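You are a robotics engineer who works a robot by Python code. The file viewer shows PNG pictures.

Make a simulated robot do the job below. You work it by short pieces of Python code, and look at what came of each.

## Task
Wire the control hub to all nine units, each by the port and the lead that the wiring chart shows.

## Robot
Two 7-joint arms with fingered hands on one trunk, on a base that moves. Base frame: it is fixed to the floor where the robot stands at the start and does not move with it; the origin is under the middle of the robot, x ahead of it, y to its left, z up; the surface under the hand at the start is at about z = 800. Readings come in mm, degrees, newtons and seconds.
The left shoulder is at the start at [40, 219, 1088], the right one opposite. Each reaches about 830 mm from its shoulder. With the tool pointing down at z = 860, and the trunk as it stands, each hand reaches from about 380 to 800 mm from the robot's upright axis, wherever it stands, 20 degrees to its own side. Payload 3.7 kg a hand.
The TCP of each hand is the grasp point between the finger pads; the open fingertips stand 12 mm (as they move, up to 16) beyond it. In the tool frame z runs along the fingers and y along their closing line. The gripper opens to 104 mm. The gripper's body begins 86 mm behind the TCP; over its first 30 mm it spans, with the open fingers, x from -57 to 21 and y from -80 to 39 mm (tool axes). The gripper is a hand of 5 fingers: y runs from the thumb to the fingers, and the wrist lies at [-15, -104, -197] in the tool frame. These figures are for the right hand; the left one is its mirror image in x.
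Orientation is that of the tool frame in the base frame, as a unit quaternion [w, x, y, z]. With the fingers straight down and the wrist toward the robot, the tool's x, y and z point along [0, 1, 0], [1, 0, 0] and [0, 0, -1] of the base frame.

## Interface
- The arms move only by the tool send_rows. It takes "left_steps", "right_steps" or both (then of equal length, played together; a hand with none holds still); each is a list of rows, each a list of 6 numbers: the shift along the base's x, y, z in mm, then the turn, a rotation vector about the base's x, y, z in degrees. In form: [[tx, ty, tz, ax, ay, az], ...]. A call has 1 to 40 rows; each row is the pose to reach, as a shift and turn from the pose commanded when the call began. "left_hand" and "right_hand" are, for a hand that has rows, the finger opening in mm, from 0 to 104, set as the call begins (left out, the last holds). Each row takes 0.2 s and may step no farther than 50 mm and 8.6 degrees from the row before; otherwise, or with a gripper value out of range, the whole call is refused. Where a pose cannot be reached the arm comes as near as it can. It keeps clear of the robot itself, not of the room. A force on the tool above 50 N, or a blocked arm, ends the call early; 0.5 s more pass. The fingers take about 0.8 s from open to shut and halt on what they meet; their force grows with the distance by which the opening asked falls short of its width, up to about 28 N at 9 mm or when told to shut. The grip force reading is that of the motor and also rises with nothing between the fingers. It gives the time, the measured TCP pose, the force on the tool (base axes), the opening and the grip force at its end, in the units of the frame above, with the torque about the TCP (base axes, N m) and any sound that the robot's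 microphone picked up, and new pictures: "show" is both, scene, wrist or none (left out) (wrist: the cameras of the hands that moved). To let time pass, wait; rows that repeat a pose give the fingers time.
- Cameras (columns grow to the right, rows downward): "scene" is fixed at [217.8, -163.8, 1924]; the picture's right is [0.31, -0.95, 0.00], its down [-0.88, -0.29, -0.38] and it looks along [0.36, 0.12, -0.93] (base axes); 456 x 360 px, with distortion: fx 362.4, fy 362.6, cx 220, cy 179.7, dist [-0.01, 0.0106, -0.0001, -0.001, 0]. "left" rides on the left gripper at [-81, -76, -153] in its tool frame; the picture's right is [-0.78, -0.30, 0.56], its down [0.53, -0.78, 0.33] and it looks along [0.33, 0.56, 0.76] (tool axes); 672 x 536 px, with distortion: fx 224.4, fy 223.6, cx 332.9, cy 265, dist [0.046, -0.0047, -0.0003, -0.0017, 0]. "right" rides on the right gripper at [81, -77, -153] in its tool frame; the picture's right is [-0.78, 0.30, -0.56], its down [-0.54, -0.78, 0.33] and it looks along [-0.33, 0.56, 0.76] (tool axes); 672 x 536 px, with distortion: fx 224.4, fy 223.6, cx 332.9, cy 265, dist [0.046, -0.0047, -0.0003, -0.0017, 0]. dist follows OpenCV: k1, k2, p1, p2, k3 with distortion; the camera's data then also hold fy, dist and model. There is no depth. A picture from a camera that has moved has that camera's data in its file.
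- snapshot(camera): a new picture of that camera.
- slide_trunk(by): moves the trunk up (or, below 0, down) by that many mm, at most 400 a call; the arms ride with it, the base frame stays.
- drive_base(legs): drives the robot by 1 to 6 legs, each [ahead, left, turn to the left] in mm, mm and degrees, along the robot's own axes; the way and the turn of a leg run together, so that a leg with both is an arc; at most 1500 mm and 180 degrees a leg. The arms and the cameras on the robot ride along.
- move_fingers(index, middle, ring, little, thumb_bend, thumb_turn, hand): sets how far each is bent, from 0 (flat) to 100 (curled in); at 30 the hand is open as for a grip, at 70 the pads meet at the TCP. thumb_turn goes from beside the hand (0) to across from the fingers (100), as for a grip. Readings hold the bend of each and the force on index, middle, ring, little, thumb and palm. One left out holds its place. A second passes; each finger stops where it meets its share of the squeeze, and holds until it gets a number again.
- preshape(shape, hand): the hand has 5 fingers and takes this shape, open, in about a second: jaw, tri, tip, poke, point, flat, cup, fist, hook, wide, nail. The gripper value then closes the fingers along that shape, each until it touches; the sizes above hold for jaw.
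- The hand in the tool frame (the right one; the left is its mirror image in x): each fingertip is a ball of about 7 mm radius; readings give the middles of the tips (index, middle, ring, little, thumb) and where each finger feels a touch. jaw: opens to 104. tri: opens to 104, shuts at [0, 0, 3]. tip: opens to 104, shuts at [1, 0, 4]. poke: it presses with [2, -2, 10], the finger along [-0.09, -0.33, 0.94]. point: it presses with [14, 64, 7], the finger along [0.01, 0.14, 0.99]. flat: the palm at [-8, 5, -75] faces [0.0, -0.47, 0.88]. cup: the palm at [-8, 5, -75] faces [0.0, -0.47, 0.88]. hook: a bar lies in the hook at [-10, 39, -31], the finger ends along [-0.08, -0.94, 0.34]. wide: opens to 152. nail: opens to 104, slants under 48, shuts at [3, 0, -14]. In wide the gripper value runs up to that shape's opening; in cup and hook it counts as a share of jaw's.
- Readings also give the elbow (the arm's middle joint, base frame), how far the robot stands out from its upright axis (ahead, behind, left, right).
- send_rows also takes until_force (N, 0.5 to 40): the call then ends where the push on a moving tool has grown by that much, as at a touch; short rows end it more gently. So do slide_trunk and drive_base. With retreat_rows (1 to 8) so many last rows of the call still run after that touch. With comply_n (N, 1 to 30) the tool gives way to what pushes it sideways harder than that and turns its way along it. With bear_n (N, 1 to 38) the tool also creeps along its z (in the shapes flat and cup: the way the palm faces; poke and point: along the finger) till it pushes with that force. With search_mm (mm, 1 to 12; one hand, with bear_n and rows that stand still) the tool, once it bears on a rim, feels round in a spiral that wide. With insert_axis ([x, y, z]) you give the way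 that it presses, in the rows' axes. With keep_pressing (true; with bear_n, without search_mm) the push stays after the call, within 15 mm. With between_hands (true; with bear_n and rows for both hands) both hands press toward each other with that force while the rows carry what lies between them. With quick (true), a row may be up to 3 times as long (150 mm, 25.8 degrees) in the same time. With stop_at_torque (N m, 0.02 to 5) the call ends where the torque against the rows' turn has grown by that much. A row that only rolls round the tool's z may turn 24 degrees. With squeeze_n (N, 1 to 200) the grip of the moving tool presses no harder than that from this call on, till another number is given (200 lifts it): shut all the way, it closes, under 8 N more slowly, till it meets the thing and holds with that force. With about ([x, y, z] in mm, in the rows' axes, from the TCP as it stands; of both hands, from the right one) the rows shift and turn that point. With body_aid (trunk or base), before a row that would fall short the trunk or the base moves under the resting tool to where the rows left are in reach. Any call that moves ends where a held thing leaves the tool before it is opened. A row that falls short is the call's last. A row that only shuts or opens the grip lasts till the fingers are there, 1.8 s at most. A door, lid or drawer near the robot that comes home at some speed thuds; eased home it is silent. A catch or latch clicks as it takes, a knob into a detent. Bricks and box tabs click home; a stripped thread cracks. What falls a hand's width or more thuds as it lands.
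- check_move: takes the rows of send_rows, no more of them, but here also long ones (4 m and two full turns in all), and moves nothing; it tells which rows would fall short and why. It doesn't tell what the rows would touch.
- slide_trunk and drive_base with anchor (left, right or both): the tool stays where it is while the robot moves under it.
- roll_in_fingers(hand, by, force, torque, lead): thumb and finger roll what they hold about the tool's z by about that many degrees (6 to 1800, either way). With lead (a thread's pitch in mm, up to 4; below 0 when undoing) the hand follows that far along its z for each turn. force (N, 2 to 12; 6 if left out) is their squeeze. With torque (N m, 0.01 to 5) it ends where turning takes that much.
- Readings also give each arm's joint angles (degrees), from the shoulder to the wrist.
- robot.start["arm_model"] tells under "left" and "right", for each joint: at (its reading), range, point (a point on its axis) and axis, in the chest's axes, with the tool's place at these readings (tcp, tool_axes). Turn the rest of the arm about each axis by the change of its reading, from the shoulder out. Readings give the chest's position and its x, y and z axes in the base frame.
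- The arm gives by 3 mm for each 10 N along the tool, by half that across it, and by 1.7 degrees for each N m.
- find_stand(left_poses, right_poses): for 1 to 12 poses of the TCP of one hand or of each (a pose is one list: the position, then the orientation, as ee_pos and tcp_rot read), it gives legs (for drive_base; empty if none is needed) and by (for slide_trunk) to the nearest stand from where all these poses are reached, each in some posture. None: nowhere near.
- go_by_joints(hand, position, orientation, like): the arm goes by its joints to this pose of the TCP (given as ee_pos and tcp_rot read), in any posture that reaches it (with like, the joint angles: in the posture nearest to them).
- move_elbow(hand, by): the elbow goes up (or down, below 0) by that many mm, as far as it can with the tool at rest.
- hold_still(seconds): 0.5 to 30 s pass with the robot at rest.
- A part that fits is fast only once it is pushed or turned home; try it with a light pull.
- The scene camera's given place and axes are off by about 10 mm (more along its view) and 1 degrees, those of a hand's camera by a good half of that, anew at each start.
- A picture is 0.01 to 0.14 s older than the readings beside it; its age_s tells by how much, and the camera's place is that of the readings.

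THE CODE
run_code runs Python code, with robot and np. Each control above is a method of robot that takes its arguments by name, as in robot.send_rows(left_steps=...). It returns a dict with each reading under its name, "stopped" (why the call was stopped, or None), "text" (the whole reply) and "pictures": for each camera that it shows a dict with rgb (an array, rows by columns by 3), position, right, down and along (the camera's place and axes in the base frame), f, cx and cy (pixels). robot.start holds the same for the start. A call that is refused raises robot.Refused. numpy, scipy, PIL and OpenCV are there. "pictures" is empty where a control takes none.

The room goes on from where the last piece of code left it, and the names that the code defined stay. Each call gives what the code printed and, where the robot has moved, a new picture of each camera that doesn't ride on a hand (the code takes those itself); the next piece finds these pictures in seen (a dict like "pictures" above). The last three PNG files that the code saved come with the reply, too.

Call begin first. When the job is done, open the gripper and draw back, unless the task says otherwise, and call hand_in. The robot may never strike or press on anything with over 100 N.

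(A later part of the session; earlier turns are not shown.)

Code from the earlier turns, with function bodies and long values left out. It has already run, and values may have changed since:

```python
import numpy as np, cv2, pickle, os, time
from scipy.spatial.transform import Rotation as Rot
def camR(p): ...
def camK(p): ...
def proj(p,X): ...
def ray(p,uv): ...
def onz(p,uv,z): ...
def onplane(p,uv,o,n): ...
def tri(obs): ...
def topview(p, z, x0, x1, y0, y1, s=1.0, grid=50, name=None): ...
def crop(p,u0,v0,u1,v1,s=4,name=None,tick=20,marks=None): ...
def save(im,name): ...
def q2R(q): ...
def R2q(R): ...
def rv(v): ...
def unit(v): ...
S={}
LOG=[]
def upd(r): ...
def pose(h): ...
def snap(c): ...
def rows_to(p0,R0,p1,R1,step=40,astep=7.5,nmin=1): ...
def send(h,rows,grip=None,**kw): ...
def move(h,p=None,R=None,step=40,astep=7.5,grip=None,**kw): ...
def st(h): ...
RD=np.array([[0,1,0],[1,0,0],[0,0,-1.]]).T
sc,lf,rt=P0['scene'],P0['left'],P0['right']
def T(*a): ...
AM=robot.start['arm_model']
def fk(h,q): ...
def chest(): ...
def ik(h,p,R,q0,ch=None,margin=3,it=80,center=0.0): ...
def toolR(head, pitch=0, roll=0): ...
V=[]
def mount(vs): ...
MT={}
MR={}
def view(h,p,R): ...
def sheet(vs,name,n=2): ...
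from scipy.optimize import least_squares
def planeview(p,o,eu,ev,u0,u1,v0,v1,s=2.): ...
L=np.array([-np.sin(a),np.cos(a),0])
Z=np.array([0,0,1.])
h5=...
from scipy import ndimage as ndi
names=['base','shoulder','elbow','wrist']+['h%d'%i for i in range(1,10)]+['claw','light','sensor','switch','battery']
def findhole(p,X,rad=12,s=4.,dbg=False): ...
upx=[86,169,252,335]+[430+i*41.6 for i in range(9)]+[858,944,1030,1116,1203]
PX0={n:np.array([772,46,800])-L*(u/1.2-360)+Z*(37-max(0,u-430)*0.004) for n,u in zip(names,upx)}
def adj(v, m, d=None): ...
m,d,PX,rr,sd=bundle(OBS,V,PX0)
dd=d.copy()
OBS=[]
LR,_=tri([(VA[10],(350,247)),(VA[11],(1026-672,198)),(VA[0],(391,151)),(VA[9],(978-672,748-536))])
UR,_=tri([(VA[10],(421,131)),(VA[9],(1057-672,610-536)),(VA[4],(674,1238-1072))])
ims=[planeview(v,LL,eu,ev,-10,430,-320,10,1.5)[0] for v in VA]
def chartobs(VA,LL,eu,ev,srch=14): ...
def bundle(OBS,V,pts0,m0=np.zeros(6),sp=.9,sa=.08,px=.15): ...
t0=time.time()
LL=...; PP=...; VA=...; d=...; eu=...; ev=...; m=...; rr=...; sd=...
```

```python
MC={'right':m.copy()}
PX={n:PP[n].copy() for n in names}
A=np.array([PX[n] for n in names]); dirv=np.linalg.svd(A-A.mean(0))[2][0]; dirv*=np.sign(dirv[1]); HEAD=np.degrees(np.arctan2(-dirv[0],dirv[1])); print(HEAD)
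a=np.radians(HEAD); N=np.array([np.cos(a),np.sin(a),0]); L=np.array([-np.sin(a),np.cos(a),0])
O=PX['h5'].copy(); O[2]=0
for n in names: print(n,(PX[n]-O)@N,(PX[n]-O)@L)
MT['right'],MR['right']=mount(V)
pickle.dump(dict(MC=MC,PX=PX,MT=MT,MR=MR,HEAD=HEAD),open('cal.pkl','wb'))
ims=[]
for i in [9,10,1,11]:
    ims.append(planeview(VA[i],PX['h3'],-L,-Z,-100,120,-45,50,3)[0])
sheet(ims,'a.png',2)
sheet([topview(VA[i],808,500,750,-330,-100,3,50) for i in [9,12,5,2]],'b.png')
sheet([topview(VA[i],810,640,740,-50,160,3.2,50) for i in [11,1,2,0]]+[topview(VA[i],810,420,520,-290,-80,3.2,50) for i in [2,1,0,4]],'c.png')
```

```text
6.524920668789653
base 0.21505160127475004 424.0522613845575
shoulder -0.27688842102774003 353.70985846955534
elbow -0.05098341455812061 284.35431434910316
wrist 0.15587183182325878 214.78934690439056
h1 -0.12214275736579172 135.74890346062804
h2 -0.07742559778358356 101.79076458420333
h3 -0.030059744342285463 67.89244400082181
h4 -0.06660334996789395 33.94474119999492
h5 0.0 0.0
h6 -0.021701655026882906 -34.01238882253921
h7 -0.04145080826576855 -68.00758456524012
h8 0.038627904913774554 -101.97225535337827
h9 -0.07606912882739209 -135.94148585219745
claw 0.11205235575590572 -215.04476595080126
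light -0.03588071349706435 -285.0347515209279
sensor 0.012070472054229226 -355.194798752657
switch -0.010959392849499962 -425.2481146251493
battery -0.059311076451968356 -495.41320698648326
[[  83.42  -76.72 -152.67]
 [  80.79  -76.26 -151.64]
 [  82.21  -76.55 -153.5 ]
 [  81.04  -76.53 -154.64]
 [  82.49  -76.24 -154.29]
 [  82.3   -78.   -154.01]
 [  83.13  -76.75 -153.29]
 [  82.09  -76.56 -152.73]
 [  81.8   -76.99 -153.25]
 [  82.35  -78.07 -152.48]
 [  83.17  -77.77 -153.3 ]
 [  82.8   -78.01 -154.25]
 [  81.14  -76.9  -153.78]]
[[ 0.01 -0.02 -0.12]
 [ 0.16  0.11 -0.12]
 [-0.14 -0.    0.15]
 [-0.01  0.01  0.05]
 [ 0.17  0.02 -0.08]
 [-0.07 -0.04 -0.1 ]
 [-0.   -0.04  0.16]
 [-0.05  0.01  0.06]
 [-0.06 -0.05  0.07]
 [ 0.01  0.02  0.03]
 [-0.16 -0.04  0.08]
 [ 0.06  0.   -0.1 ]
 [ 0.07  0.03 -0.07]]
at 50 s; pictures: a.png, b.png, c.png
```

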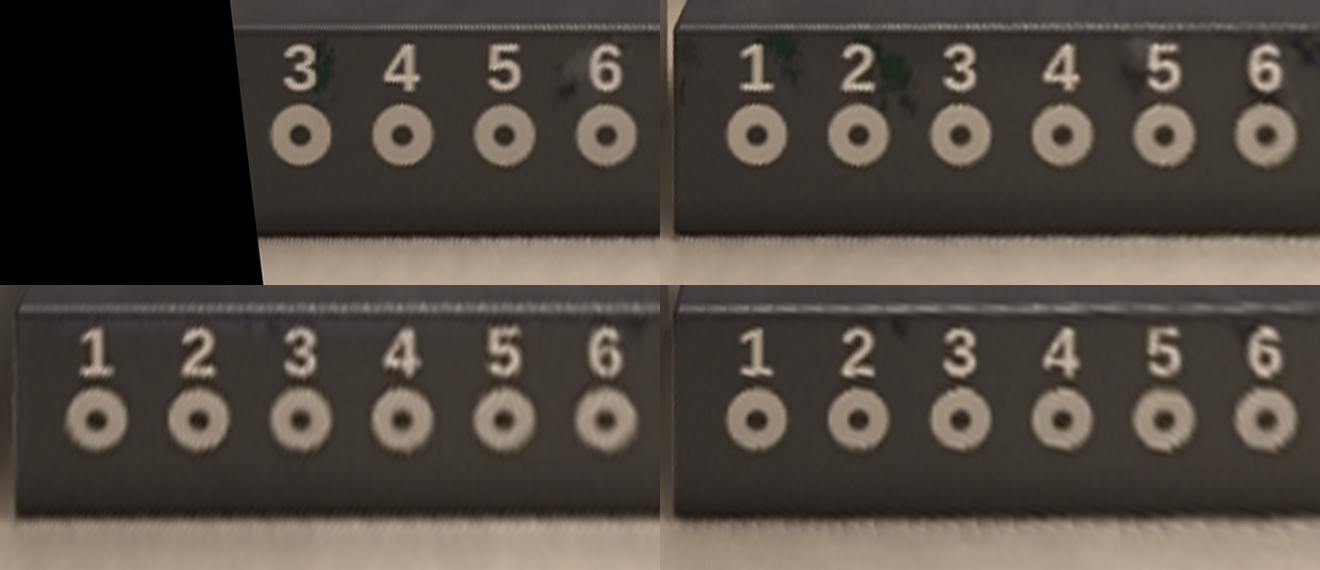

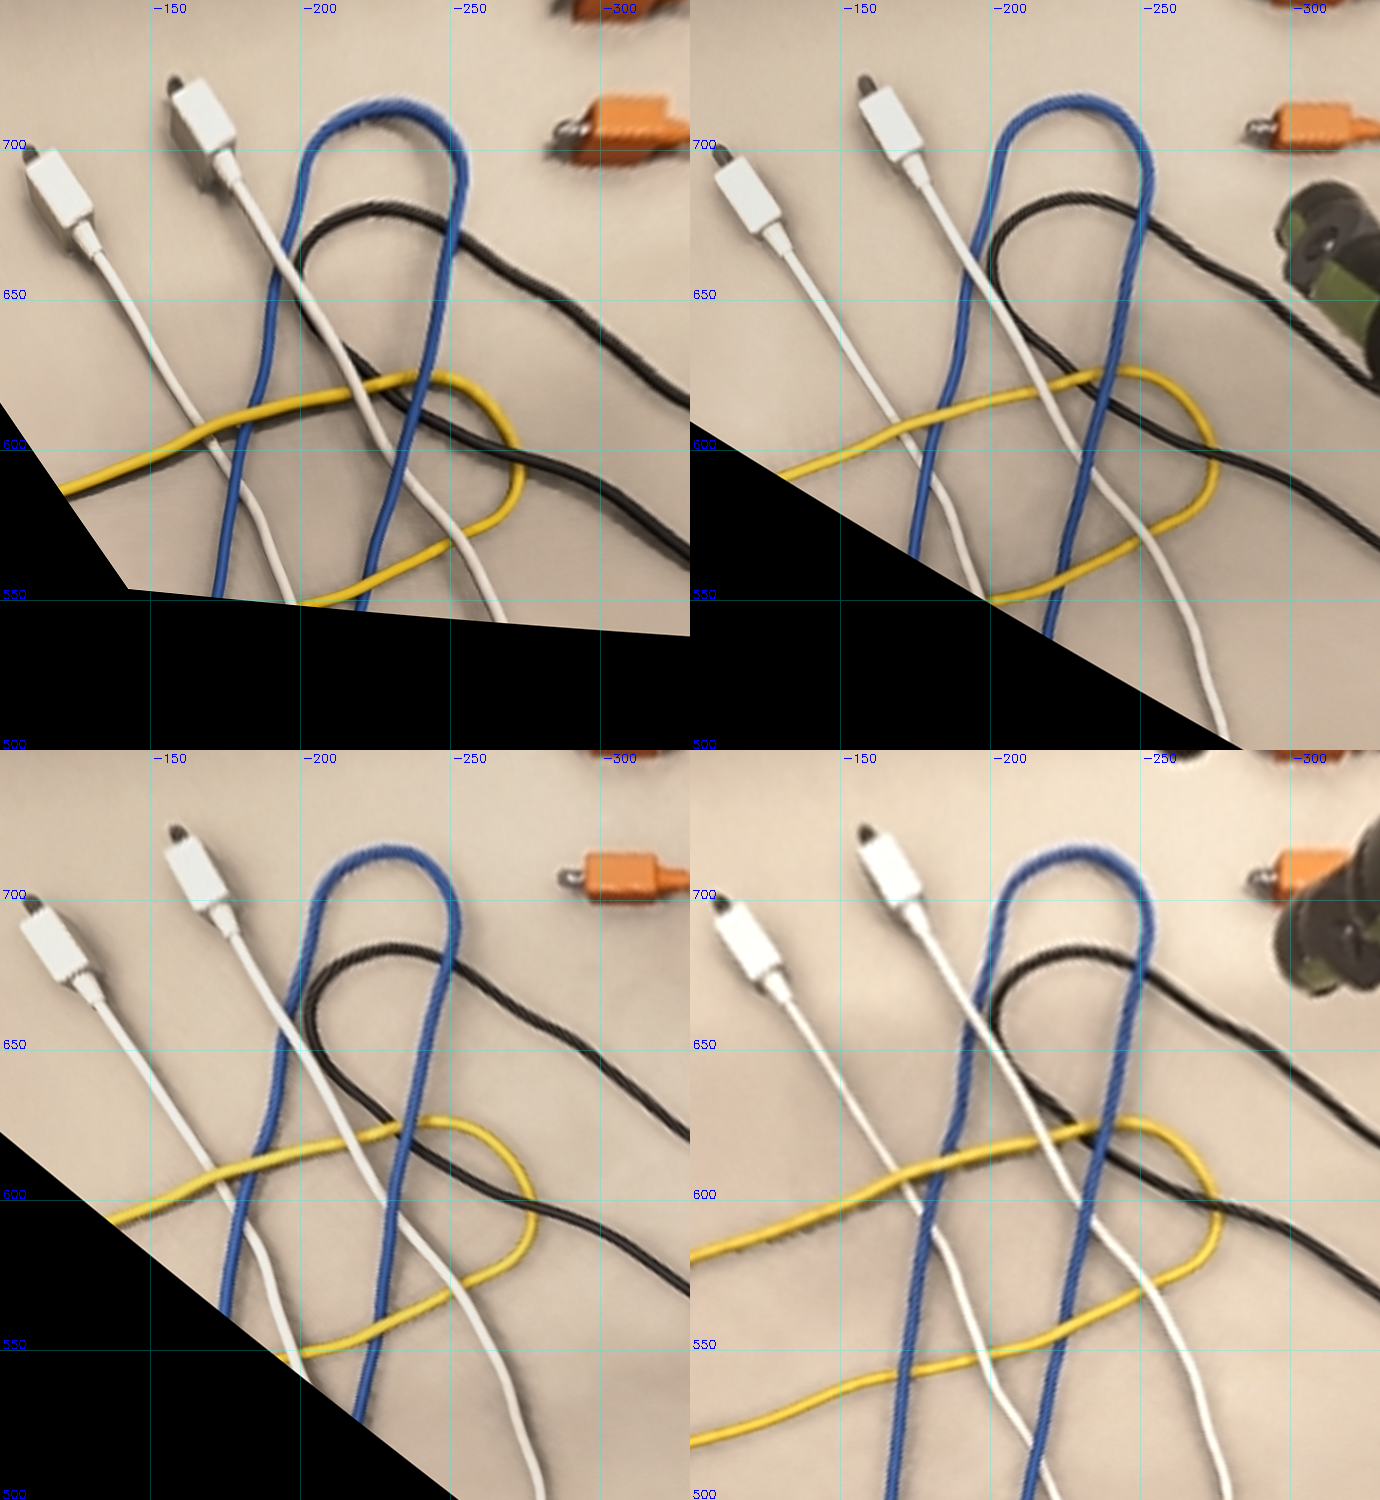

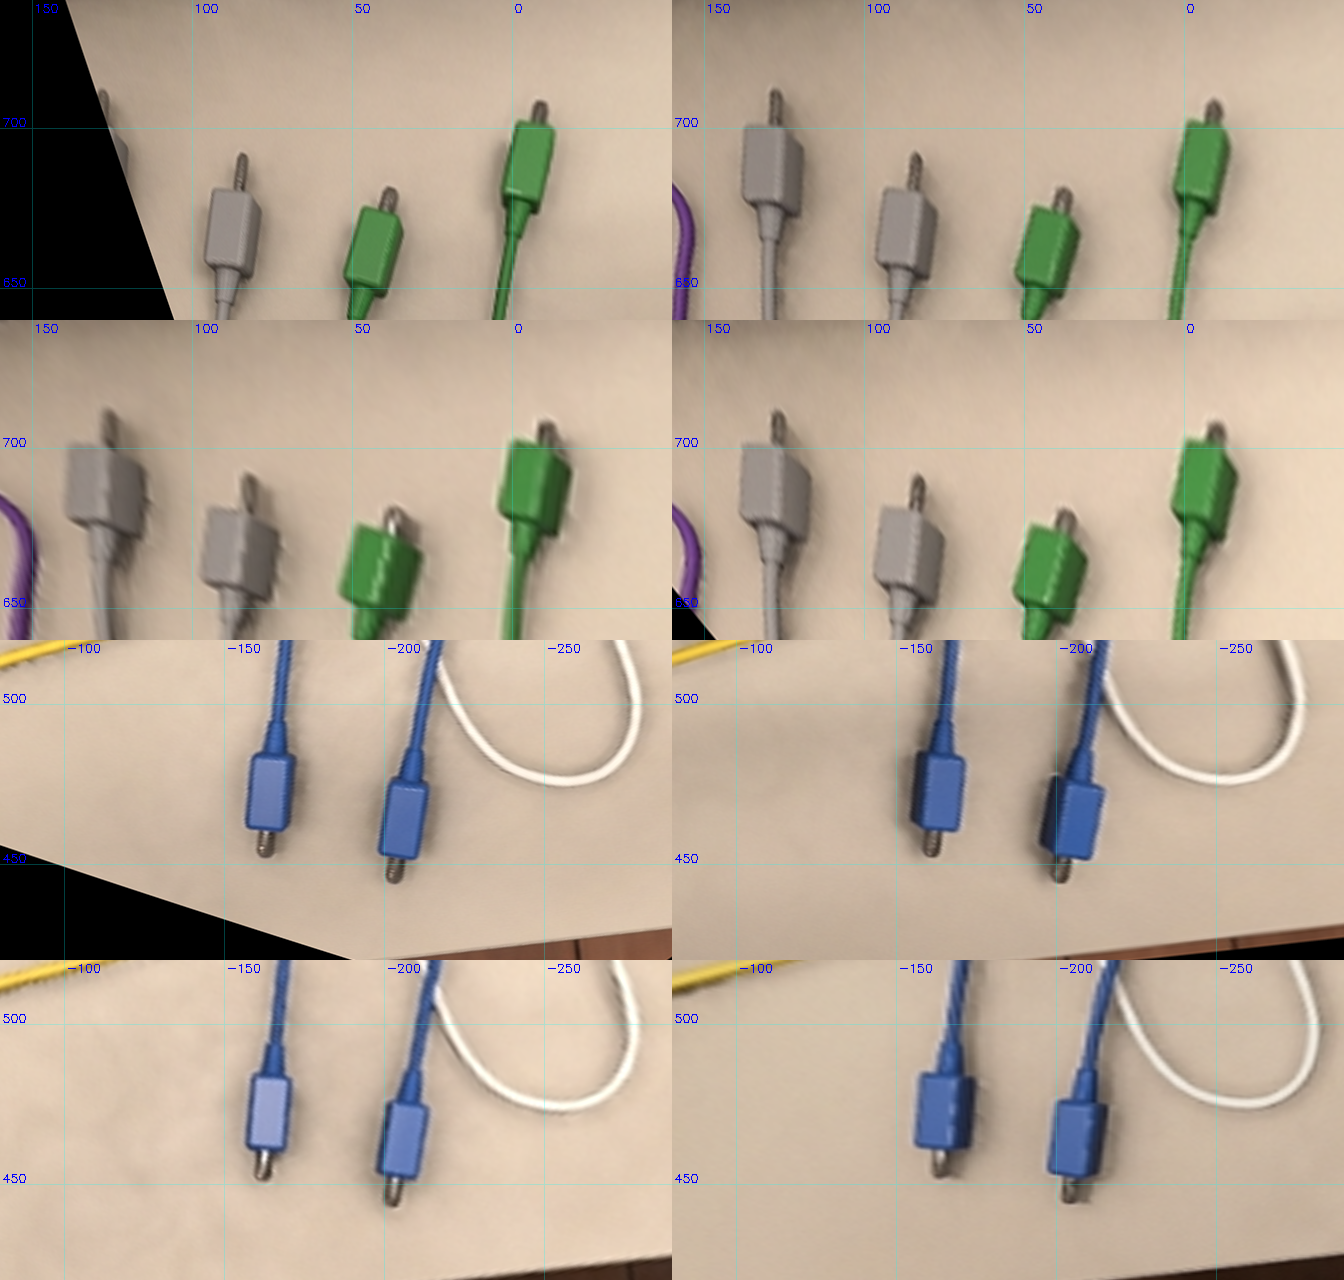

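```python
h6=r'''
TR={}
ZT=802.
def sync(h): TR[h]=pose(h)
def mkview(h,r):
    v=dict(r['pictures'][h]); v['cam']=h
    Rc=camR(v).T; tR=Rc@MR[h].T; tp=v['position']-tR@MT[h]
    w=adj(v,MC[h]); w['tp']=tp; w['tR']=tR; return w
def shiftview(v,d):
    w=dict(v); Rd=rv(d[3:]); R=Rd@camR(v).T; w['position']=v['position']+d[:3]; w['right'],w['down'],w['along']=R.T
    w['tR']=Rd@v['tR']; w['tp']=w['position']+Rd@(v['tp']-v['position']); return w
USED=set()
def localize(v,rad=5,verbose=True,skip=()):
    obs=[]
    for n in names:
        if n in USED or n in skip: continue
        uv=proj(v,PX[n]); dirn=unit(PX[n]-v['position'])
        if not(5<uv[0]<667 and 5<uv[1]<531) or dirn@N<0.22 or np.linalg.norm(PX[n]-v['position'])>560: continue
        r=findhole(v,PX[n],rad)
        if r and r[1]>.2: obs.append((n,r[0]))
    if len(obs)<2:
        if verbose: print('  localize: too few',[o[0] for o in obs])
        return v
    P=np.array([PX[n] for n,_ in obs]);U=np.array([u for _,u in obs])
    f=lambda d: np.r_[((proj(shiftview(v,d),P)-U)/.12).ravel(),d/np.array([1.2]*3+[.07]*3)]
    s=least_squares(f,np.zeros(6),loss='soft_l1',f_scale=1.5)
    w=shiftview(v,s.x); e=np.linalg.norm(proj(w,P)-U,axis=1)
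    if verbose: print('  localize',len(obs),'d',s.x,'res',np.median(e).round(2),e.max().round(2))
    return w
def look(h='right',loc=True,track=True):
    v=mkview(h,robot.snapshot(camera=h))
    if loc: v=localize(v)
    if track: TR[h]=(v['tp'].copy(),v['tR'].copy())
    return v
def go(h,p=None,R=None,step=40,astep=7.5,grip=None,hold=1,**kw):
    p0,R0=TR[h]
    p=p0 if p is None else np.asarray(p,float)
    if R is None:R=R0
    rows=rows_to(p0,R0,p,R,step,astep)
    if len(rows)+hold>40:
        k=len(rows)//2
        r=go(h,p0+np.array(rows[k][:3]),rv(rows[k][3:])@R0,step,astep,grip,0,**kw)
        if r['stopped']: return r
        return go(h,p,R,step,astep,None,hold,**kw)
    r=send(h,rows+[rows[-1]]*hold,grip,**kw)
    p1,R1=pose(h); e=np.linalg.norm(p1-p); ea=np.degrees(Rot.from_matrix(R1@R.T).magnitude())
    if r['stopped'] or e>6 or ea>1.5:
        print('  off target',h,(p1-p).round(1),round(ea,1)); sync(h)
    else: TR[h]=(p+0.2*(p1-p),R)
    return r
def tf(u,v,z=0): return O+N*u+L*v+Z*z
def inv_tf(p): p=np.asarray(p,float); return np.stack([(p-O)@N,(p-O)@L,p[...,2]],-1)
'''
open('h6.py','w').write(h6); exec(h6)
sync('right');sync('left')
v=look()
for uv in [(650,800),(660,880),(700,980),(712,1070)]: print('floor cable',onz(lf,np.array(uv)/2,0))
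p,R=[560,-380,1020],toolR(20,-5,0)
print(ik('right',p,R,S['right_joint angles'],center=20)[:3])
go('right',[600,-330,1000],toolR(40,10)); go('right',p,R); st('right')
v1=look()
sheet([v1],'a.png',1)
```

```text
localize 11 d [ 0.72  0.45 -0.2  -0.02 -0.01 -0.02] res 0.03 0.06
floor cable [ 499.64 1052.35    0.  ]
floor cable [ 311.76 1082.93    0.  ]
floor cable [ 102.02 1032.29    0.  ]
floor cable [ -41.65 1059.06    0.  ]
(array([ 116.48,   41.53, -109.64,   75.4 ,   72.82, -103.45,   93.8 ]), np.float64(0.02228644153124263), np.float64(0.010186069845577092))
right t 52.9 pos [563.0, -379.3, 1021.5] q [0.008, 0.984, 0.173, -0.043] F [-0.4, 0.4, -1.2] w 29.0 gf 0.1 ff [0.1, 0.0, 0.0, 0.0, 0.0, 0.0] J [100.0, 42.7, -81.1, 75.5, 54.3, -115.6, 87.4]
  localize 5 d [ 1.34  1.3   0.73  0.02 -0.03  0.  ] res 0.06 0.07
at 53 s; pictures: scene, a.png
```

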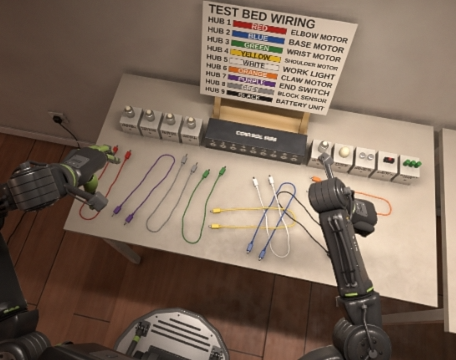

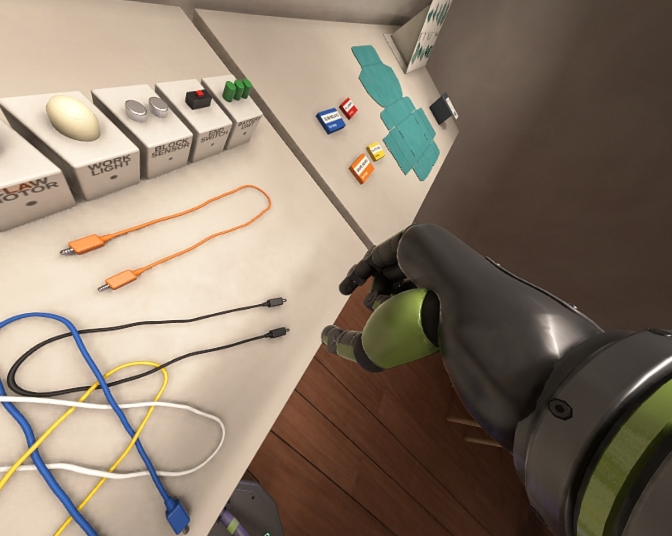

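```python
MT['left']=MT['right']*np.array([-1,1,1]); 
pl,Rl=pose('left'); MR['left']=Rl.T@camR(lf).T; MC['left']=np.zeros(6); print(MR['left'])
p=np.array([430,420,1120.]);R=rv([0,0,-150])@Rl
print(ik('left',p,R,S['left_joint angles'],center=20)[:3])
go('right',[560,-380,1020],toolR(70,10))
rows=rows_to(pl,Rl,p,R)
print(robot.check_move(left_steps=rows)['text'])
```

```text
[[-0.78  0.53  0.33]
 [-0.3  -0.78  0.56]
 [ 0.55  0.33  0.76]]
(array([ 141.67,   47.53, -144.  ,   61.18,  161.  , -112.  , -132.19]), np.float64(58.80685055340678), np.float64(20.788530779576604))
left hand would fall short: row 16, 17, 18, 19, 20 (row 16: joint 3, 5, 6 at its end (1 is at the shoulder); short by 4.0 mm and 3.0 degrees; the last pose is in reach with the trunk moved by 100.0 mm; with body_aid the robot looks for a place from which the rows are in reach)
left fingertips at the last pose, as now bent (base frame): [[375.0, 397.0, 1118.0], [383.0, 382.0, 1117.0], [390.0, 367.0, 1121.0], [400.0, 355.0, 1140.0], [479.0, 450.0, 1119.0]]
at 55 s; pictures: scene
```

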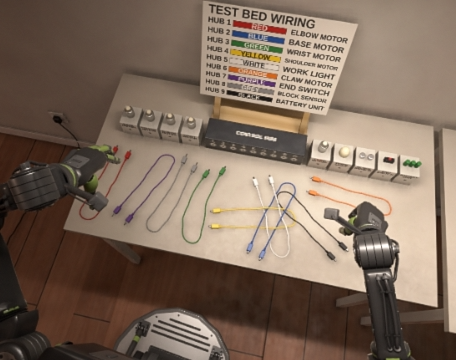

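```python
p=np.array([380,430,1060.]);R=rv([0,0,-110])@Rl
rows=rows_to(pl,Rl,p,R)
t=robot.check_move(left_steps=rows)['text'];print(t)
if 'fall short' not in t or 'no row' in t.lower():
    sync('left');go('left',p,R); st('left')
    vl=look('left',loc=False); sheet([vl],'a.png',1)
```

```text
every row is in reach
left fingertips at the last pose, as now bent (base frame): [[353.0, 378.0, 1058.0], [368.0, 372.0, 1057.0], [384.0, 365.0, 1061.0], [399.0, 363.0, 1080.0], [398.0, 486.0, 1059.0]]
left t 59.3 pos [377.2, 428.5, 1061.3] q [0.002, 0.985, -0.173, -0.003] F [-0.1, 0.0, -0.2] w 103.7 gf 0.0 ff [0.0, 0.0, 0.1, 0.0, 0.0, 0.0] J [130.0, 68.4, -113.9, 71.1, 138.0, -115.4, -94.1]
at 59 s; pictures: scene, a.png
```

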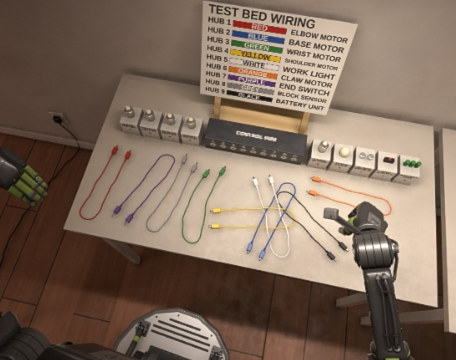

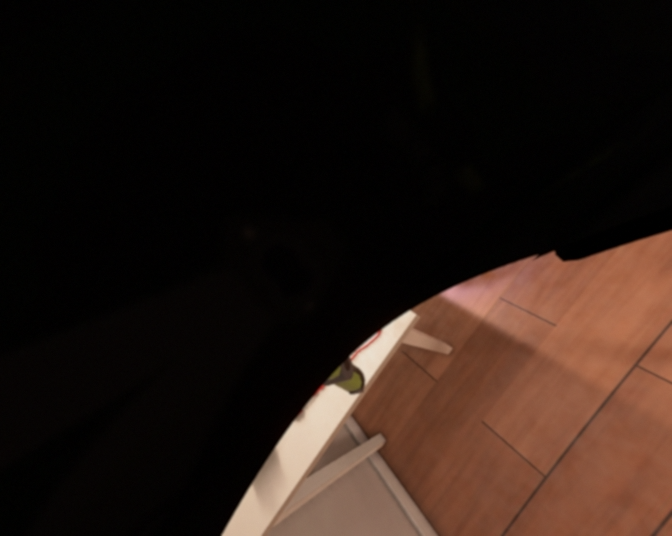

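```python
go('left',[400,400,1100],Rl); st('left')
rng=np.random.default_rng(0); best=[]
cp_,cR_=chest()
for k in range(6000):
    q=np.array([rng.uniform(30,110),rng.uniform(20,90),rng.uniform(-70,30),rng.uniform(50,125),rng.uniform(-90,100),rng.uniform(-80,30),rng.uniform(-120,120)])
    p,R,pts,_=fk('left',q); p=p+cp_; c=p+R@MT['left']; al=R@MR['left'][:,2]
    dvec=np.array([50,0,750])-c
    if p[2]>1000 and c[2]>950 and p[1]>250 and c[1]>420 and pts[3][2]+cp_[2]>930:
        best.append((unit(dvec)@al-0.001*np.abs(q-S['left_joint angles']).sum(),unit(dvec)@al,q,p,R,c))
best.sort(key=lambda x:-x[0])
for b in best[:5]: print(round(b[1],2),b[2].round(),b[3].round(),b[4][:,2],b[5].round())
```

```text
left t 62.7 pos [399.9, 401.9, 1099.1] q [-0.004, 0.706, 0.708, 0.0] F [-0.6, -0.2, 0.1] w 103.7 gf 0.1 ff [0.1, 0.0, 0.0, 0.0, 0.0, 0.1] J [144.2, 82.6, -106.2, 109.9, 92.2, -90.5, 26.9]
0.44 [ 95.  81. -50. 100.  93. -79.  95.] [ 475.  384. 1199.] [ 0.48 -0.74 -0.47] [ 393.  433. 1363.]
0.44 [ 74.  55. -27.  85.  84. -77. 113.] [ 593.  313. 1192.] [ 0.48 -0.87 -0.09] [ 523.  437. 1318.]
0.48 [ 68.  34. -13.  51.  98. -79.  92.] [ 669.  274. 1124.] [ 0.23 -0.91  0.34] [ 653.  457. 1173.]
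0.31 [ 66.  79. -19.  90.  94. -68.  85.] [ 505.  439. 1228.] [ 0.56 -0.79 -0.26] [ 391.  507. 1364.]
0.24 [ 51.  89.   1. 104.  96. -60.  96.] [ 440.  400. 1310.] [ 0.63 -0.76 -0.14] [ 297.  463. 1417.]
at 63 s; pictures: scene
```

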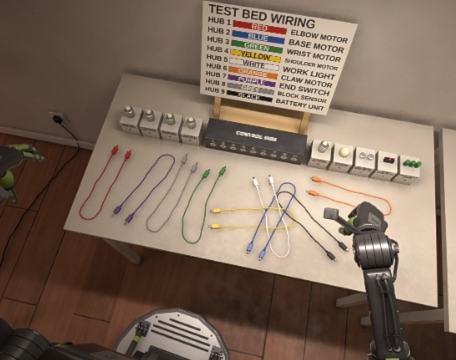

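```python
def marg(h,q):
    rg=np.array(AM[h]['range']); return np.minimum(q-rg[:,0],rg[:,1]-q).min()
def best_ik(h,p,R,ch,q0=None):
    q0=[70,35,-50,80,40,-75,80] if q0 is None else q0
    q,e,ea,pts=ik(h,p,R,q0,ch=ch,center=25,it=60)
    return (marg(h,q) if e<2 and ea<1 else -e-ea),q,pts
for pitch in [10,25]:
  for zc in [1087,1000]:
    print('pitch',pitch,'chest z',zc)
    for x in [450,520,590,660]:
        print(x,[int(best_ik('right',[x,y,838],toolR(0,pitch),(np.array([0,0,zc]),np.eye(3)))[0]) for y in [50,-50,-150,-250,-350,-450,-550]])
for head in [-40,45,90,135,180,225,260]:
    print('head',head)
    for x in [300,400,500,600]:
        print(x,[int(best_ik('right',[x,y,812],toolR(head,20),(np.array([0,0,1060]),np.eye(3)),[70,35,-50,80,40,-75,110-head*.9])[0]) for y in [150,50,-50,-150,-250,-350,-450,-550]])
```

```text
pitch 10 chest z 1087
450 [-9, -15, -8, 6, 8, 12, 23]
520 [4, 8, 10, 11, 12, 16, 24]
590 [-38, 9, 12, 13, 14, 19, 28]
660 [-66, -15, 14, 14, 18, 27, -79]
pitch 10 chest z 1000
450 [3, 3, 3, 10, 7, 8, 14]
520 [3, 12, 14, 12, 10, 12, 18]
590 [-34, 8, 12, 13, 14, 16, 22]
660 [-64, -14, 10, 11, 15, 21, -14]
pitch 25 chest z 1087
450 [-40, -43, -30, -7, 3, 16, 35]
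520 [-6, -13, -4, 3, 5, 17, 31]
590 [-3, 4, 3, 4, 10, 21, 33]
660 [-53, 9, 9, 11, 18, 28, 42]
pitch 25 chest z 1000
450 [-24, -38, -28, -6, 4, 11, 26]
520 [-4, -11, -3, 7, 9, 14, 25]
590 [3, 9, 10, 10, 11, 17, 27]
660 [-49, 11, 10, 8, 14, 23, 34]
head -40
300 [-117, -94, -67, -100, -104, -65, -26, 6]
400 [-113, -72, -62, -65, -62, -51, -16, 5]
500 [-95, -57, -37, -40, -44, -24, 4, 7]
600 [-133, -73, -44, 3, 4, 5, 6, 20]
head 45
300 [-12, -22, -20, -49, -70, -39, 6, 25]
400 [6, 6, 5, 5, 3, 7, 19, 37]
500 [9, 12, 12, 17, 23, 27, 38, 54]
600 [3, 21, 21, 26, 33, 43, 52, 60]
head 90
300 [14, 5, -38, -47, -23, 9, 27, 33]
400 [26, 20, 10, 8, 12, 24, 40, 31]
500 [26, 37, 31, 29, 33, 43, 59, 47]
600 [19, 35, 48, 51, 54, 54, 50, -12]
head 135
300 [25, 12, 6, 7, 15, 29, 27, 23]
400 [34, 32, 27, 28, 35, 41, 31, 17]
500 [28, 42, 48, 45, 41, 34, 24, -50]
600 [12, 29, 42, 41, 35, 15, -50, -115]
head 180
300 [29, 34, 27, 26, 31, 23, 13, 3]
400 [24, 39, 36, 31, 25, 18, 8, -9]
500 [5, 27, 27, 23, 17, 7, -30, -76]
600 [-83, -52, -35, -34, -46, -74, -103, -141]
head 225
300 [12, 27, 26, 23, 17, 10, 3, 3]
400 [-12, 16, 16, 14, 11, 5, 3, -4]
500 [-49, -31, -3, 3, 3, -68, -22, -57]
600 [-160, -113, -82, -64, -59, -68, -96, -122]
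head 260
300 [-44, 14, 17, 16, 12, 6, 3, 3]
400 [-45, 3, 6, 8, 6, 4, 3, 3]
500 [-82, -67, -63, 3, 3, 3, -3, -31]
600 [-205, -114, -79, -62, -50, -44, -74, -82]
at 63 s; pictures: none, as the robot has not moved
```

```python
sc2=robot.snapshot(camera='scene')['pictures']['scene']
# calibrate the scene camera on known points
kp=[(PX['h1'],(638,433)),(PX['h9'],(882,477)),(PX['claw'],(954,491)),(PX['wrist'],(571,421)),(LL,(600,281)),(PX['battery'],(1215,541)),(PX['base'],(390,388))]
P=np.array([a for a,b in kp]);U=(np.array([b for a,b in kp])+.5)/3-.5
s=least_squares(lambda m_: np.r_[((proj(adj(sc2,m_),P)-U)/.5).ravel(),m_/np.array([10,10,15,1,1,1])],np.zeros(6)); MC['scene']=s.x; print(s.x,s.fun)
sca=adj(sc2,s.x)
for nm,uv,z in [('left leg foot',(415,785),0),('right leg foot',(1012,908),0),('leg2',(1088,965),0),('table FL',(192,688),802),('table FR',(1312,918),802)]:
    X=onz(sca,(np.array(uv)+.5)/3-.5,z); print(nm,X,inv_tf(X))
for z in [150,250,350]:
    print(z,[onz(sca,(np.array(uv)+.5)/3-.5,z).round().tolist() for uv in [(535,922),(440,935),(360,1010),(620,960),(688,1070)]])
print('base front tri',tri([(sca,np.array([535,922])/3),(adj(rt,MC['right']),np.array([150,750])/2)]))
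print('base screw',tri([(sca,np.array([469,950])/3),(adj(rt,MC['right']),np.array([97,784])/2),(lf,np.array([1111,802])/2)]))
crop(sca,0,150,456,360,3,'a.png')
```

```text
[-2.89 -0.64 15.97  0.37 -0.37 -0.06] [ 0.54  0.63 -0.53  0.97 -0.42  0.42 -0.68  0.13  0.19 -1.6   0.1  -0.78  0.78  0.25 -0.29 -0.06  1.06  0.37 -0.37 -0.06]
left leg foot [402.23 362.95   0.  ] [-319.68  486.09    0.  ]
right leg foot [ 527.   -664.43    0.  ] [-312.46 -548.81    0.  ]
leg2 [ 478.38 -800.27    0.  ] [-376.2  -678.25    0.  ]
table FL [346.31 405.73 802.  ] [-370.38  534.96  802.  ]
table FR [ 480.9  -728.75  802.  ] [-365.57 -607.47  802.  ]
150 [[254.0, 65.0, 150.0], [191.0, 196.0, 150.0], [56.0, 268.0, 150.0], [244.0, -77.0, 150.0], [133.0, -220.0, 150.0]]
250 [[252.0, 52.0, 250.0], [193.0, 175.0, 250.0], [66.0, 244.0, 250.0], [243.0, -81.0, 250.0], [138.0, -217.0, 250.0]]
350 [[251.0, 39.0, 350.0], [195.0, 155.0, 350.0], [75.0, 219.0, 350.0], [241.0, -86.0, 350.0], [143.0, -213.0, 350.0]]
base front tri (array([251.33,  65.78,  44.96]), [2.24, 3.66])
base screw (array([216.9 ,  66.46, 290.57]), [14.63, 26.84, 8.91])
at 63 s; pictures: a.png
```

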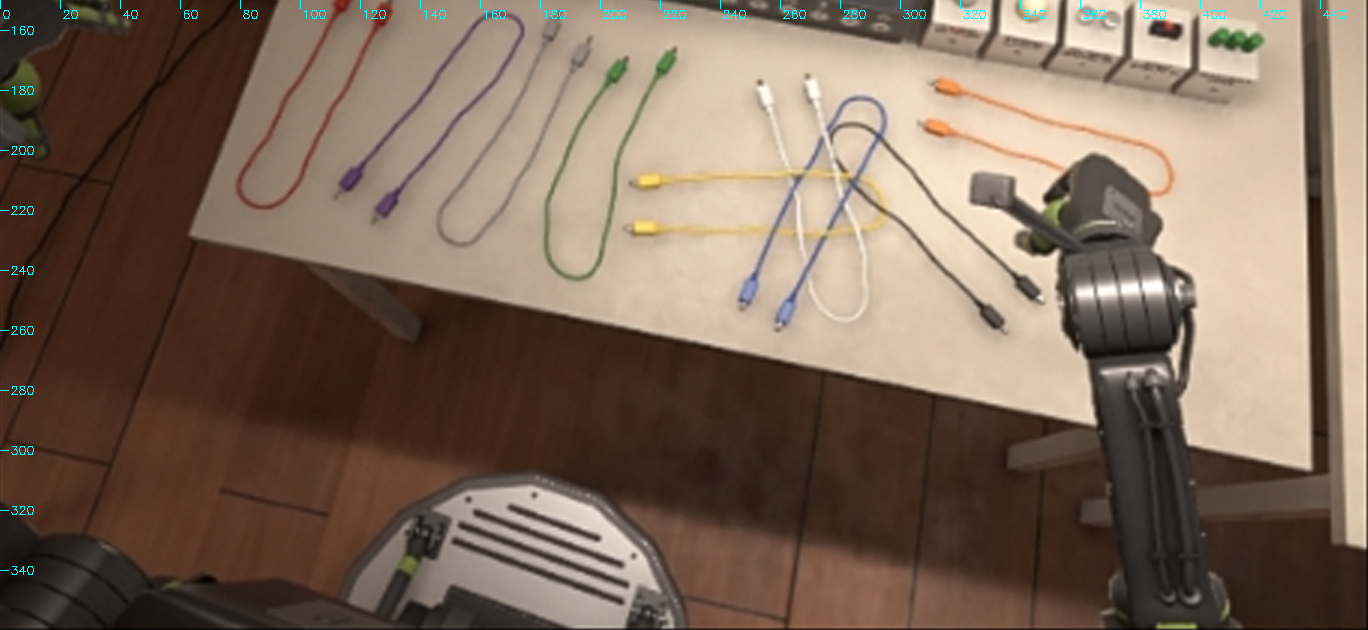

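```python
vl=look('left',loc=False); 
h7=r'''
def basepose(): 
    x,y,h=S['robot x, y, heading']; return np.array([x,y,0.]),h
def drive(u,v,head=None):
    head=HEAD if head is None else head
    b,h=basepose(); legs=[]
    if abs(head-h)>1.0: legs.append([0,0,float(head-h)]); h=head
    d=rv([0,0,-h])@(tf(u,v)-b); legs.append([float(d[0]),float(d[1]),0])
    r=upd(robot.drive_base(legs=legs)); LOG.append(r['text'])
    if r['stopped']: print('  drive stopped',r['stopped'])
    sync('left');sync('right'); b,h=basepose(); print('  base',inv_tf(b)[:2],h)
    return r
def trunk(by):
    r=upd(robot.slide_trunk(by=by)); sync('left');sync('right')
    if r['stopped']: print('  trunk stopped',r['stopped'])
    return r
def scene(name='s.png',box=(40,70,456,320),s=3):
    p=adj(robot.snapshot(camera='scene')['pictures']['scene'],MC['scene'])
    if name: crop(p,*box,s,name,tick=0)
    return p
def uvmap(p,u0=-400,u1=100,v0=-650,v1=560,s=1.1,z=None,grid=50):
    z=ZT+4 if z is None else z
    im,_=planeview(p,tf(u1,v1,z),-L,-N,0,v1-v0,0,u1-u0,s)
    if grid:
        ov=im.copy()
        us=np.arange(np.ceil(u0/grid)*grid,u1,grid);vs=np.arange(np.ceil(v0/grid)*grid,v1,grid)
        for x in us: r=int(round((u1-x)*s)); cv2.line(ov,(0,r),(im.shape[1],r),(0,255,255),1)
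        for y in vs: c=int(round((v1-y)*s)); cv2.line(ov,(c,0),(c,im.shape[0]),(0,255,255),1)
        im=cv2.addWeighted(im,.8,ov,.2,0)
        for x in us: r=int(round((u1-x)*s)); cv2.putText(im,'%d'%x,(2,r-2),0,.4,(0,0,255),1)
        for y in vs: c=int(round((v1-y)*s)); cv2.putText(im,'%d'%y,(c+2,12),0,.4,(0,0,255),1)
    return im
'''
open('h7.py','w').write(h7); exec(h7)
save(uvmap(sca),'b.png')
sheet([vl],'a.png',1)
r=drive(-660,380)
st('right'); print(S['stands out'])
```

```text
base [-654.5   371.55] 6.5
right t 65.4 pos [678.8, -99.0, 1021.7] q [-0.05, 0.783, 0.616, 0.068] F [0.1, -0.6, -1.2] w 29.0 gf 0.1 ff [0.0, 0.0, 0.0, 0.0, 0.1, 0.0] J [96.6, 64.6, -75.9, 91.4, 72.1, -78.0, 49.6]
[608.0, 386.0, 597.0, 563.0]
at 65 s; pictures: scene, b.png, a.png
```

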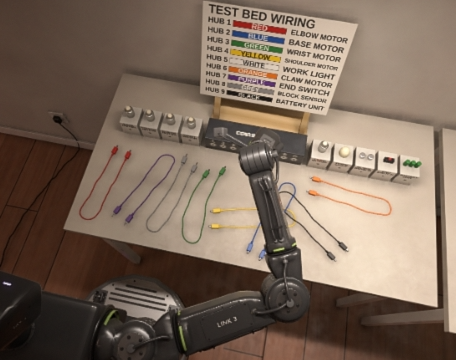

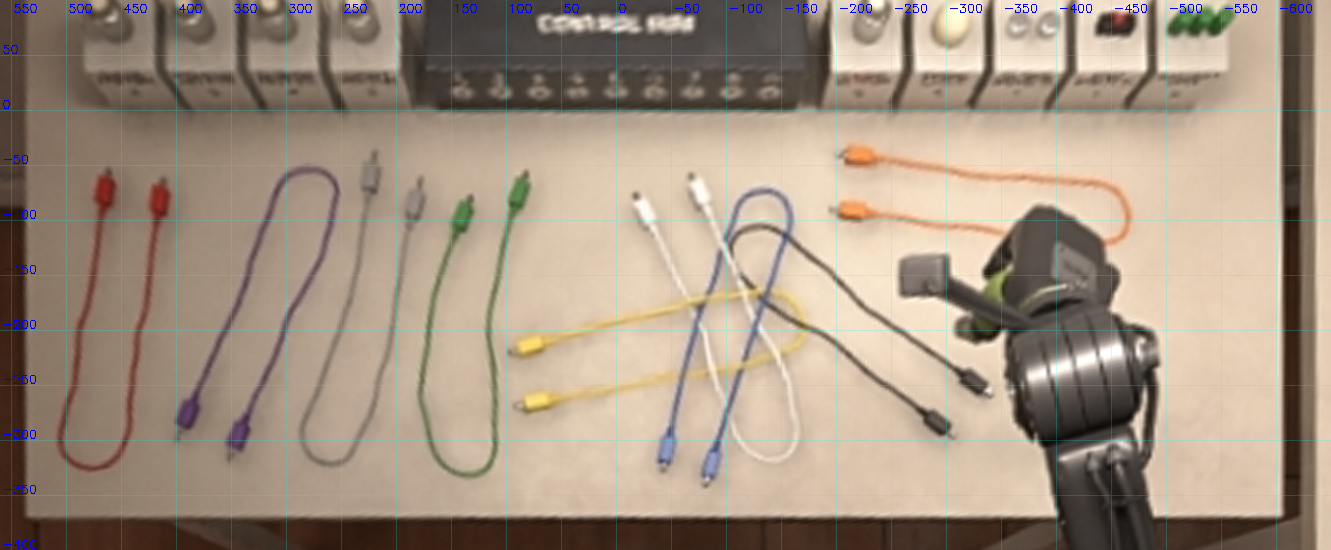

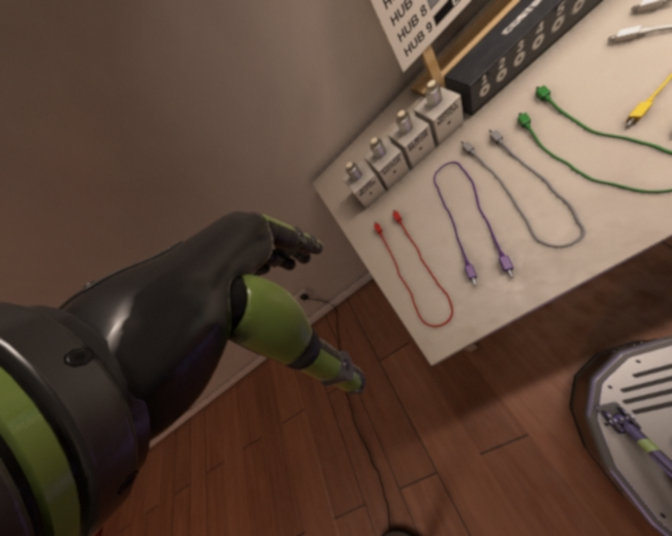

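```python
print(onz(vl,(400,527),0),onz(vl,(385,533),0),onz(vl,(415,533),0))
st('left'); print(S['left_elbow'])
b,h=basepose(); Rb=rv([0,0,h])
p=b+Rb@np.array([380,200,1120]); R=rv([0,0,60])@rv(Rb@np.array([0,-35,0]))@Rb@RD
rows=rows_to(*TR['left'],p,R); t=robot.check_move(left_steps=rows)['text']; print(t)
if t.startswith('every'):
    go('left',p,R); st('left'); print(S['left_elbow'],S['stands out'])
    vl2=look('left',loc=False); sheet([vl2],'a.png',1)
```

```text
[ -70.8  1015.23    0.  ] [ -79.58 1092.73    0.  ] [-92.44 958.53   0.  ]
left t 65.4 pos [431.0, 659.2, 1098.0] q [-0.001, 0.666, 0.746, -0.002] F [-0.5, 0.3, -1.0] w 103.7 gf 0.0 ff [0.0, 0.0, 0.0, 0.0, 0.1, 0.0] J [144.1, 82.9, -106.1, 109.9, 92.3, -90.2, 26.6]
[97.8, 748.5, 1132.4]
every row is in reach
left fingertips at the last pose, as now bent (base frame): [[461.0, 494.0, 1151.0], [446.0, 502.0, 1151.0], [429.0, 508.0, 1155.0], [410.0, 501.0, 1169.0], [417.0, 408.0, 1085.0]]
left t 68.1 pos [435.5, 450.1, 1120.2] q [0.061, 0.194, 0.933, 0.297] F [0.3, 0.4, -0.2] w 103.7 gf 0.1 ff [0.0, 0.0, 0.1, 0.0, 0.1, 0.0] J [152.0, 14.4, -120.6, 124.0, 96.1, -115.5, 139.2]
[241.8, 516.0, 1360.3] [608.0, 386.0, 353.0, 566.0]
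at 68 s; pictures: scene, a.png
```

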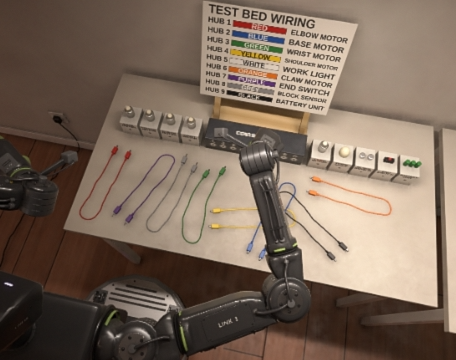

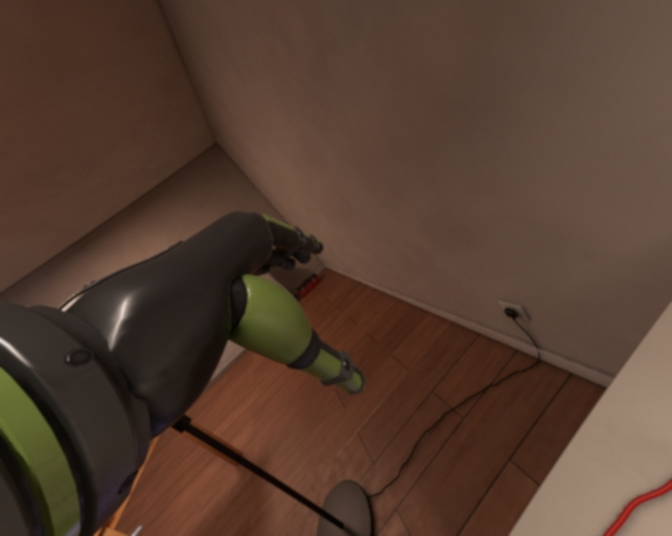

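```python
print('lamp foot',onz(vl2,(345,480),20),onz(vl2,(372,505),20),onz(vl2,(348,528),20))
lp=onz(vl2,(348,528),20); d_=ray(vl2,(183,424)); t_=np.linalg.norm((lp-vl2['position'])[:2])/np.linalg.norm(d_[:2]); print('shade base',vl2['position']+d_*t_)
p=b+Rb@np.array([400,270,1200]); R=rv(Rb@np.array([0,-50,0]))@Rb@RD
rows=rows_to(*TR['left'],p,R); t=robot.check_move(left_steps=rows)['text']; print(t)
if t.startswith('every'): go('left',p,R); st('left'); print(S['left_elbow'],S['stands out'])
g=np.array([668,87,ZT+6])
R=toolR(-3,15)
print(best_ik('right',g,R,chest(),S['right_joint angles']))
print(best_ik('right',g,R,(chest()[0]+L*100,chest()[1]),S['right_joint angles']))
```

```text
lamp foot [-176.02 1174.5    20.  ] [ -78.16 1013.77   20.  ] [-218.88 1019.55   20.  ]
shade base [-220.85 1017.76  903.79]
left hand would fall short: row 6, 7, 8, 9 (row 6: joint 4 at its end (1 is at the shoulder); short by 12.0 mm and 8.0 degrees; the last pose is in reach with the trunk moved by -50.0 mm; with body_aid the robot looks for a place from which the rows are in reach)
left fingertips at the last pose, as now bent (base frame): [[490.0, 523.0, 1243.0], [489.0, 540.0, 1243.0], [485.0, 557.0, 1246.0], [467.0, 570.0, 1256.0], [414.0, 520.0, 1154.0]]
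(np.float64(8.83762220562457), array([  84.96,   18.48, -100.27,   73.52,   61.42, -106.16,  159.29]), array([[ 136.26,   66.22, 1090.01],
       [ 144.05,   -1.83, 1089.95],
       [ 236.86,  -21.59, 1082.  ],
       [ 456.97,  -48.45, 1059.43],
       [ 517.29,   22.95, 1038.39],
       [ 608.06,  194.65,  994.67],
       [ 617.71,  161.04,  952.27]]))
(np.float64(9.933369931573736), array([  80.77,   33.03,  -93.13,   79.62,   52.43, -105.07,  150.22]), array([[ 124.9 ,  165.57, 1090.01],
       [ 132.69,   97.52, 1089.95],
       [ 216.87,   54.92, 1077.11],
       [ 421.73,  -26.58, 1044.4 ],
       [ 492.1 ,   36.06, 1027.02],
       [ 608.02,  194.65,  994.65],
       [ 617.67,  161.03,  952.26]]))
at 68 s; pictures: scene
```

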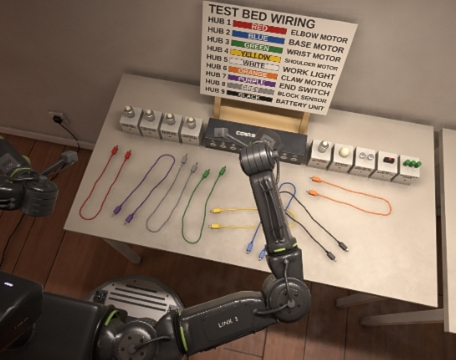

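```python
r=drive(-660,450)
W=[]
go('right',[640,20,930],toolR(70,10)); W.append(look())
go('right',[640,70,880],toolR(60,10)); W.append(look())
go('right',[630,87,875],toolR(20,20)); W.append(look())
go('right',[655,87,855],toolR(-3,20)); W.append(look()); st('right')
sheet(W,'a.png')
```

```text
base [-659.53  453.35] 6.6
  off target right [2.8 5.7 0.1] 0.1
  localize 7 d [ 0.33  0.06 -0.51 -0.08 -0.01 -0.07] res 0.11 0.25
  localize 8 d [ 0.55 -0.42 -0.32 -0.07 -0.01 -0.07] res 0.06 0.2
  localize 8 d [ 0.94  0.43  0.22  0.04 -0.01 -0.01] res 0.08 0.37
  localize 4 d [ 0.28 -0.5   0.21 -0.04 -0.01 -0.04] res 0.11 0.3
right t 75.4 pos [654.9, 87.6, 854.4] q [0.009, 0.985, -0.025, 0.17] F [0.2, -0.8, -0.4] w 29.0 gf 0.1 ff [0.1, 0.1, 0.0, 0.0, 0.0, 0.0] J [78.3, 33.1, -82.4, 87.5, 45.5, -115.5, 151.5]
at 75 s; pictures: scene, a.png
```

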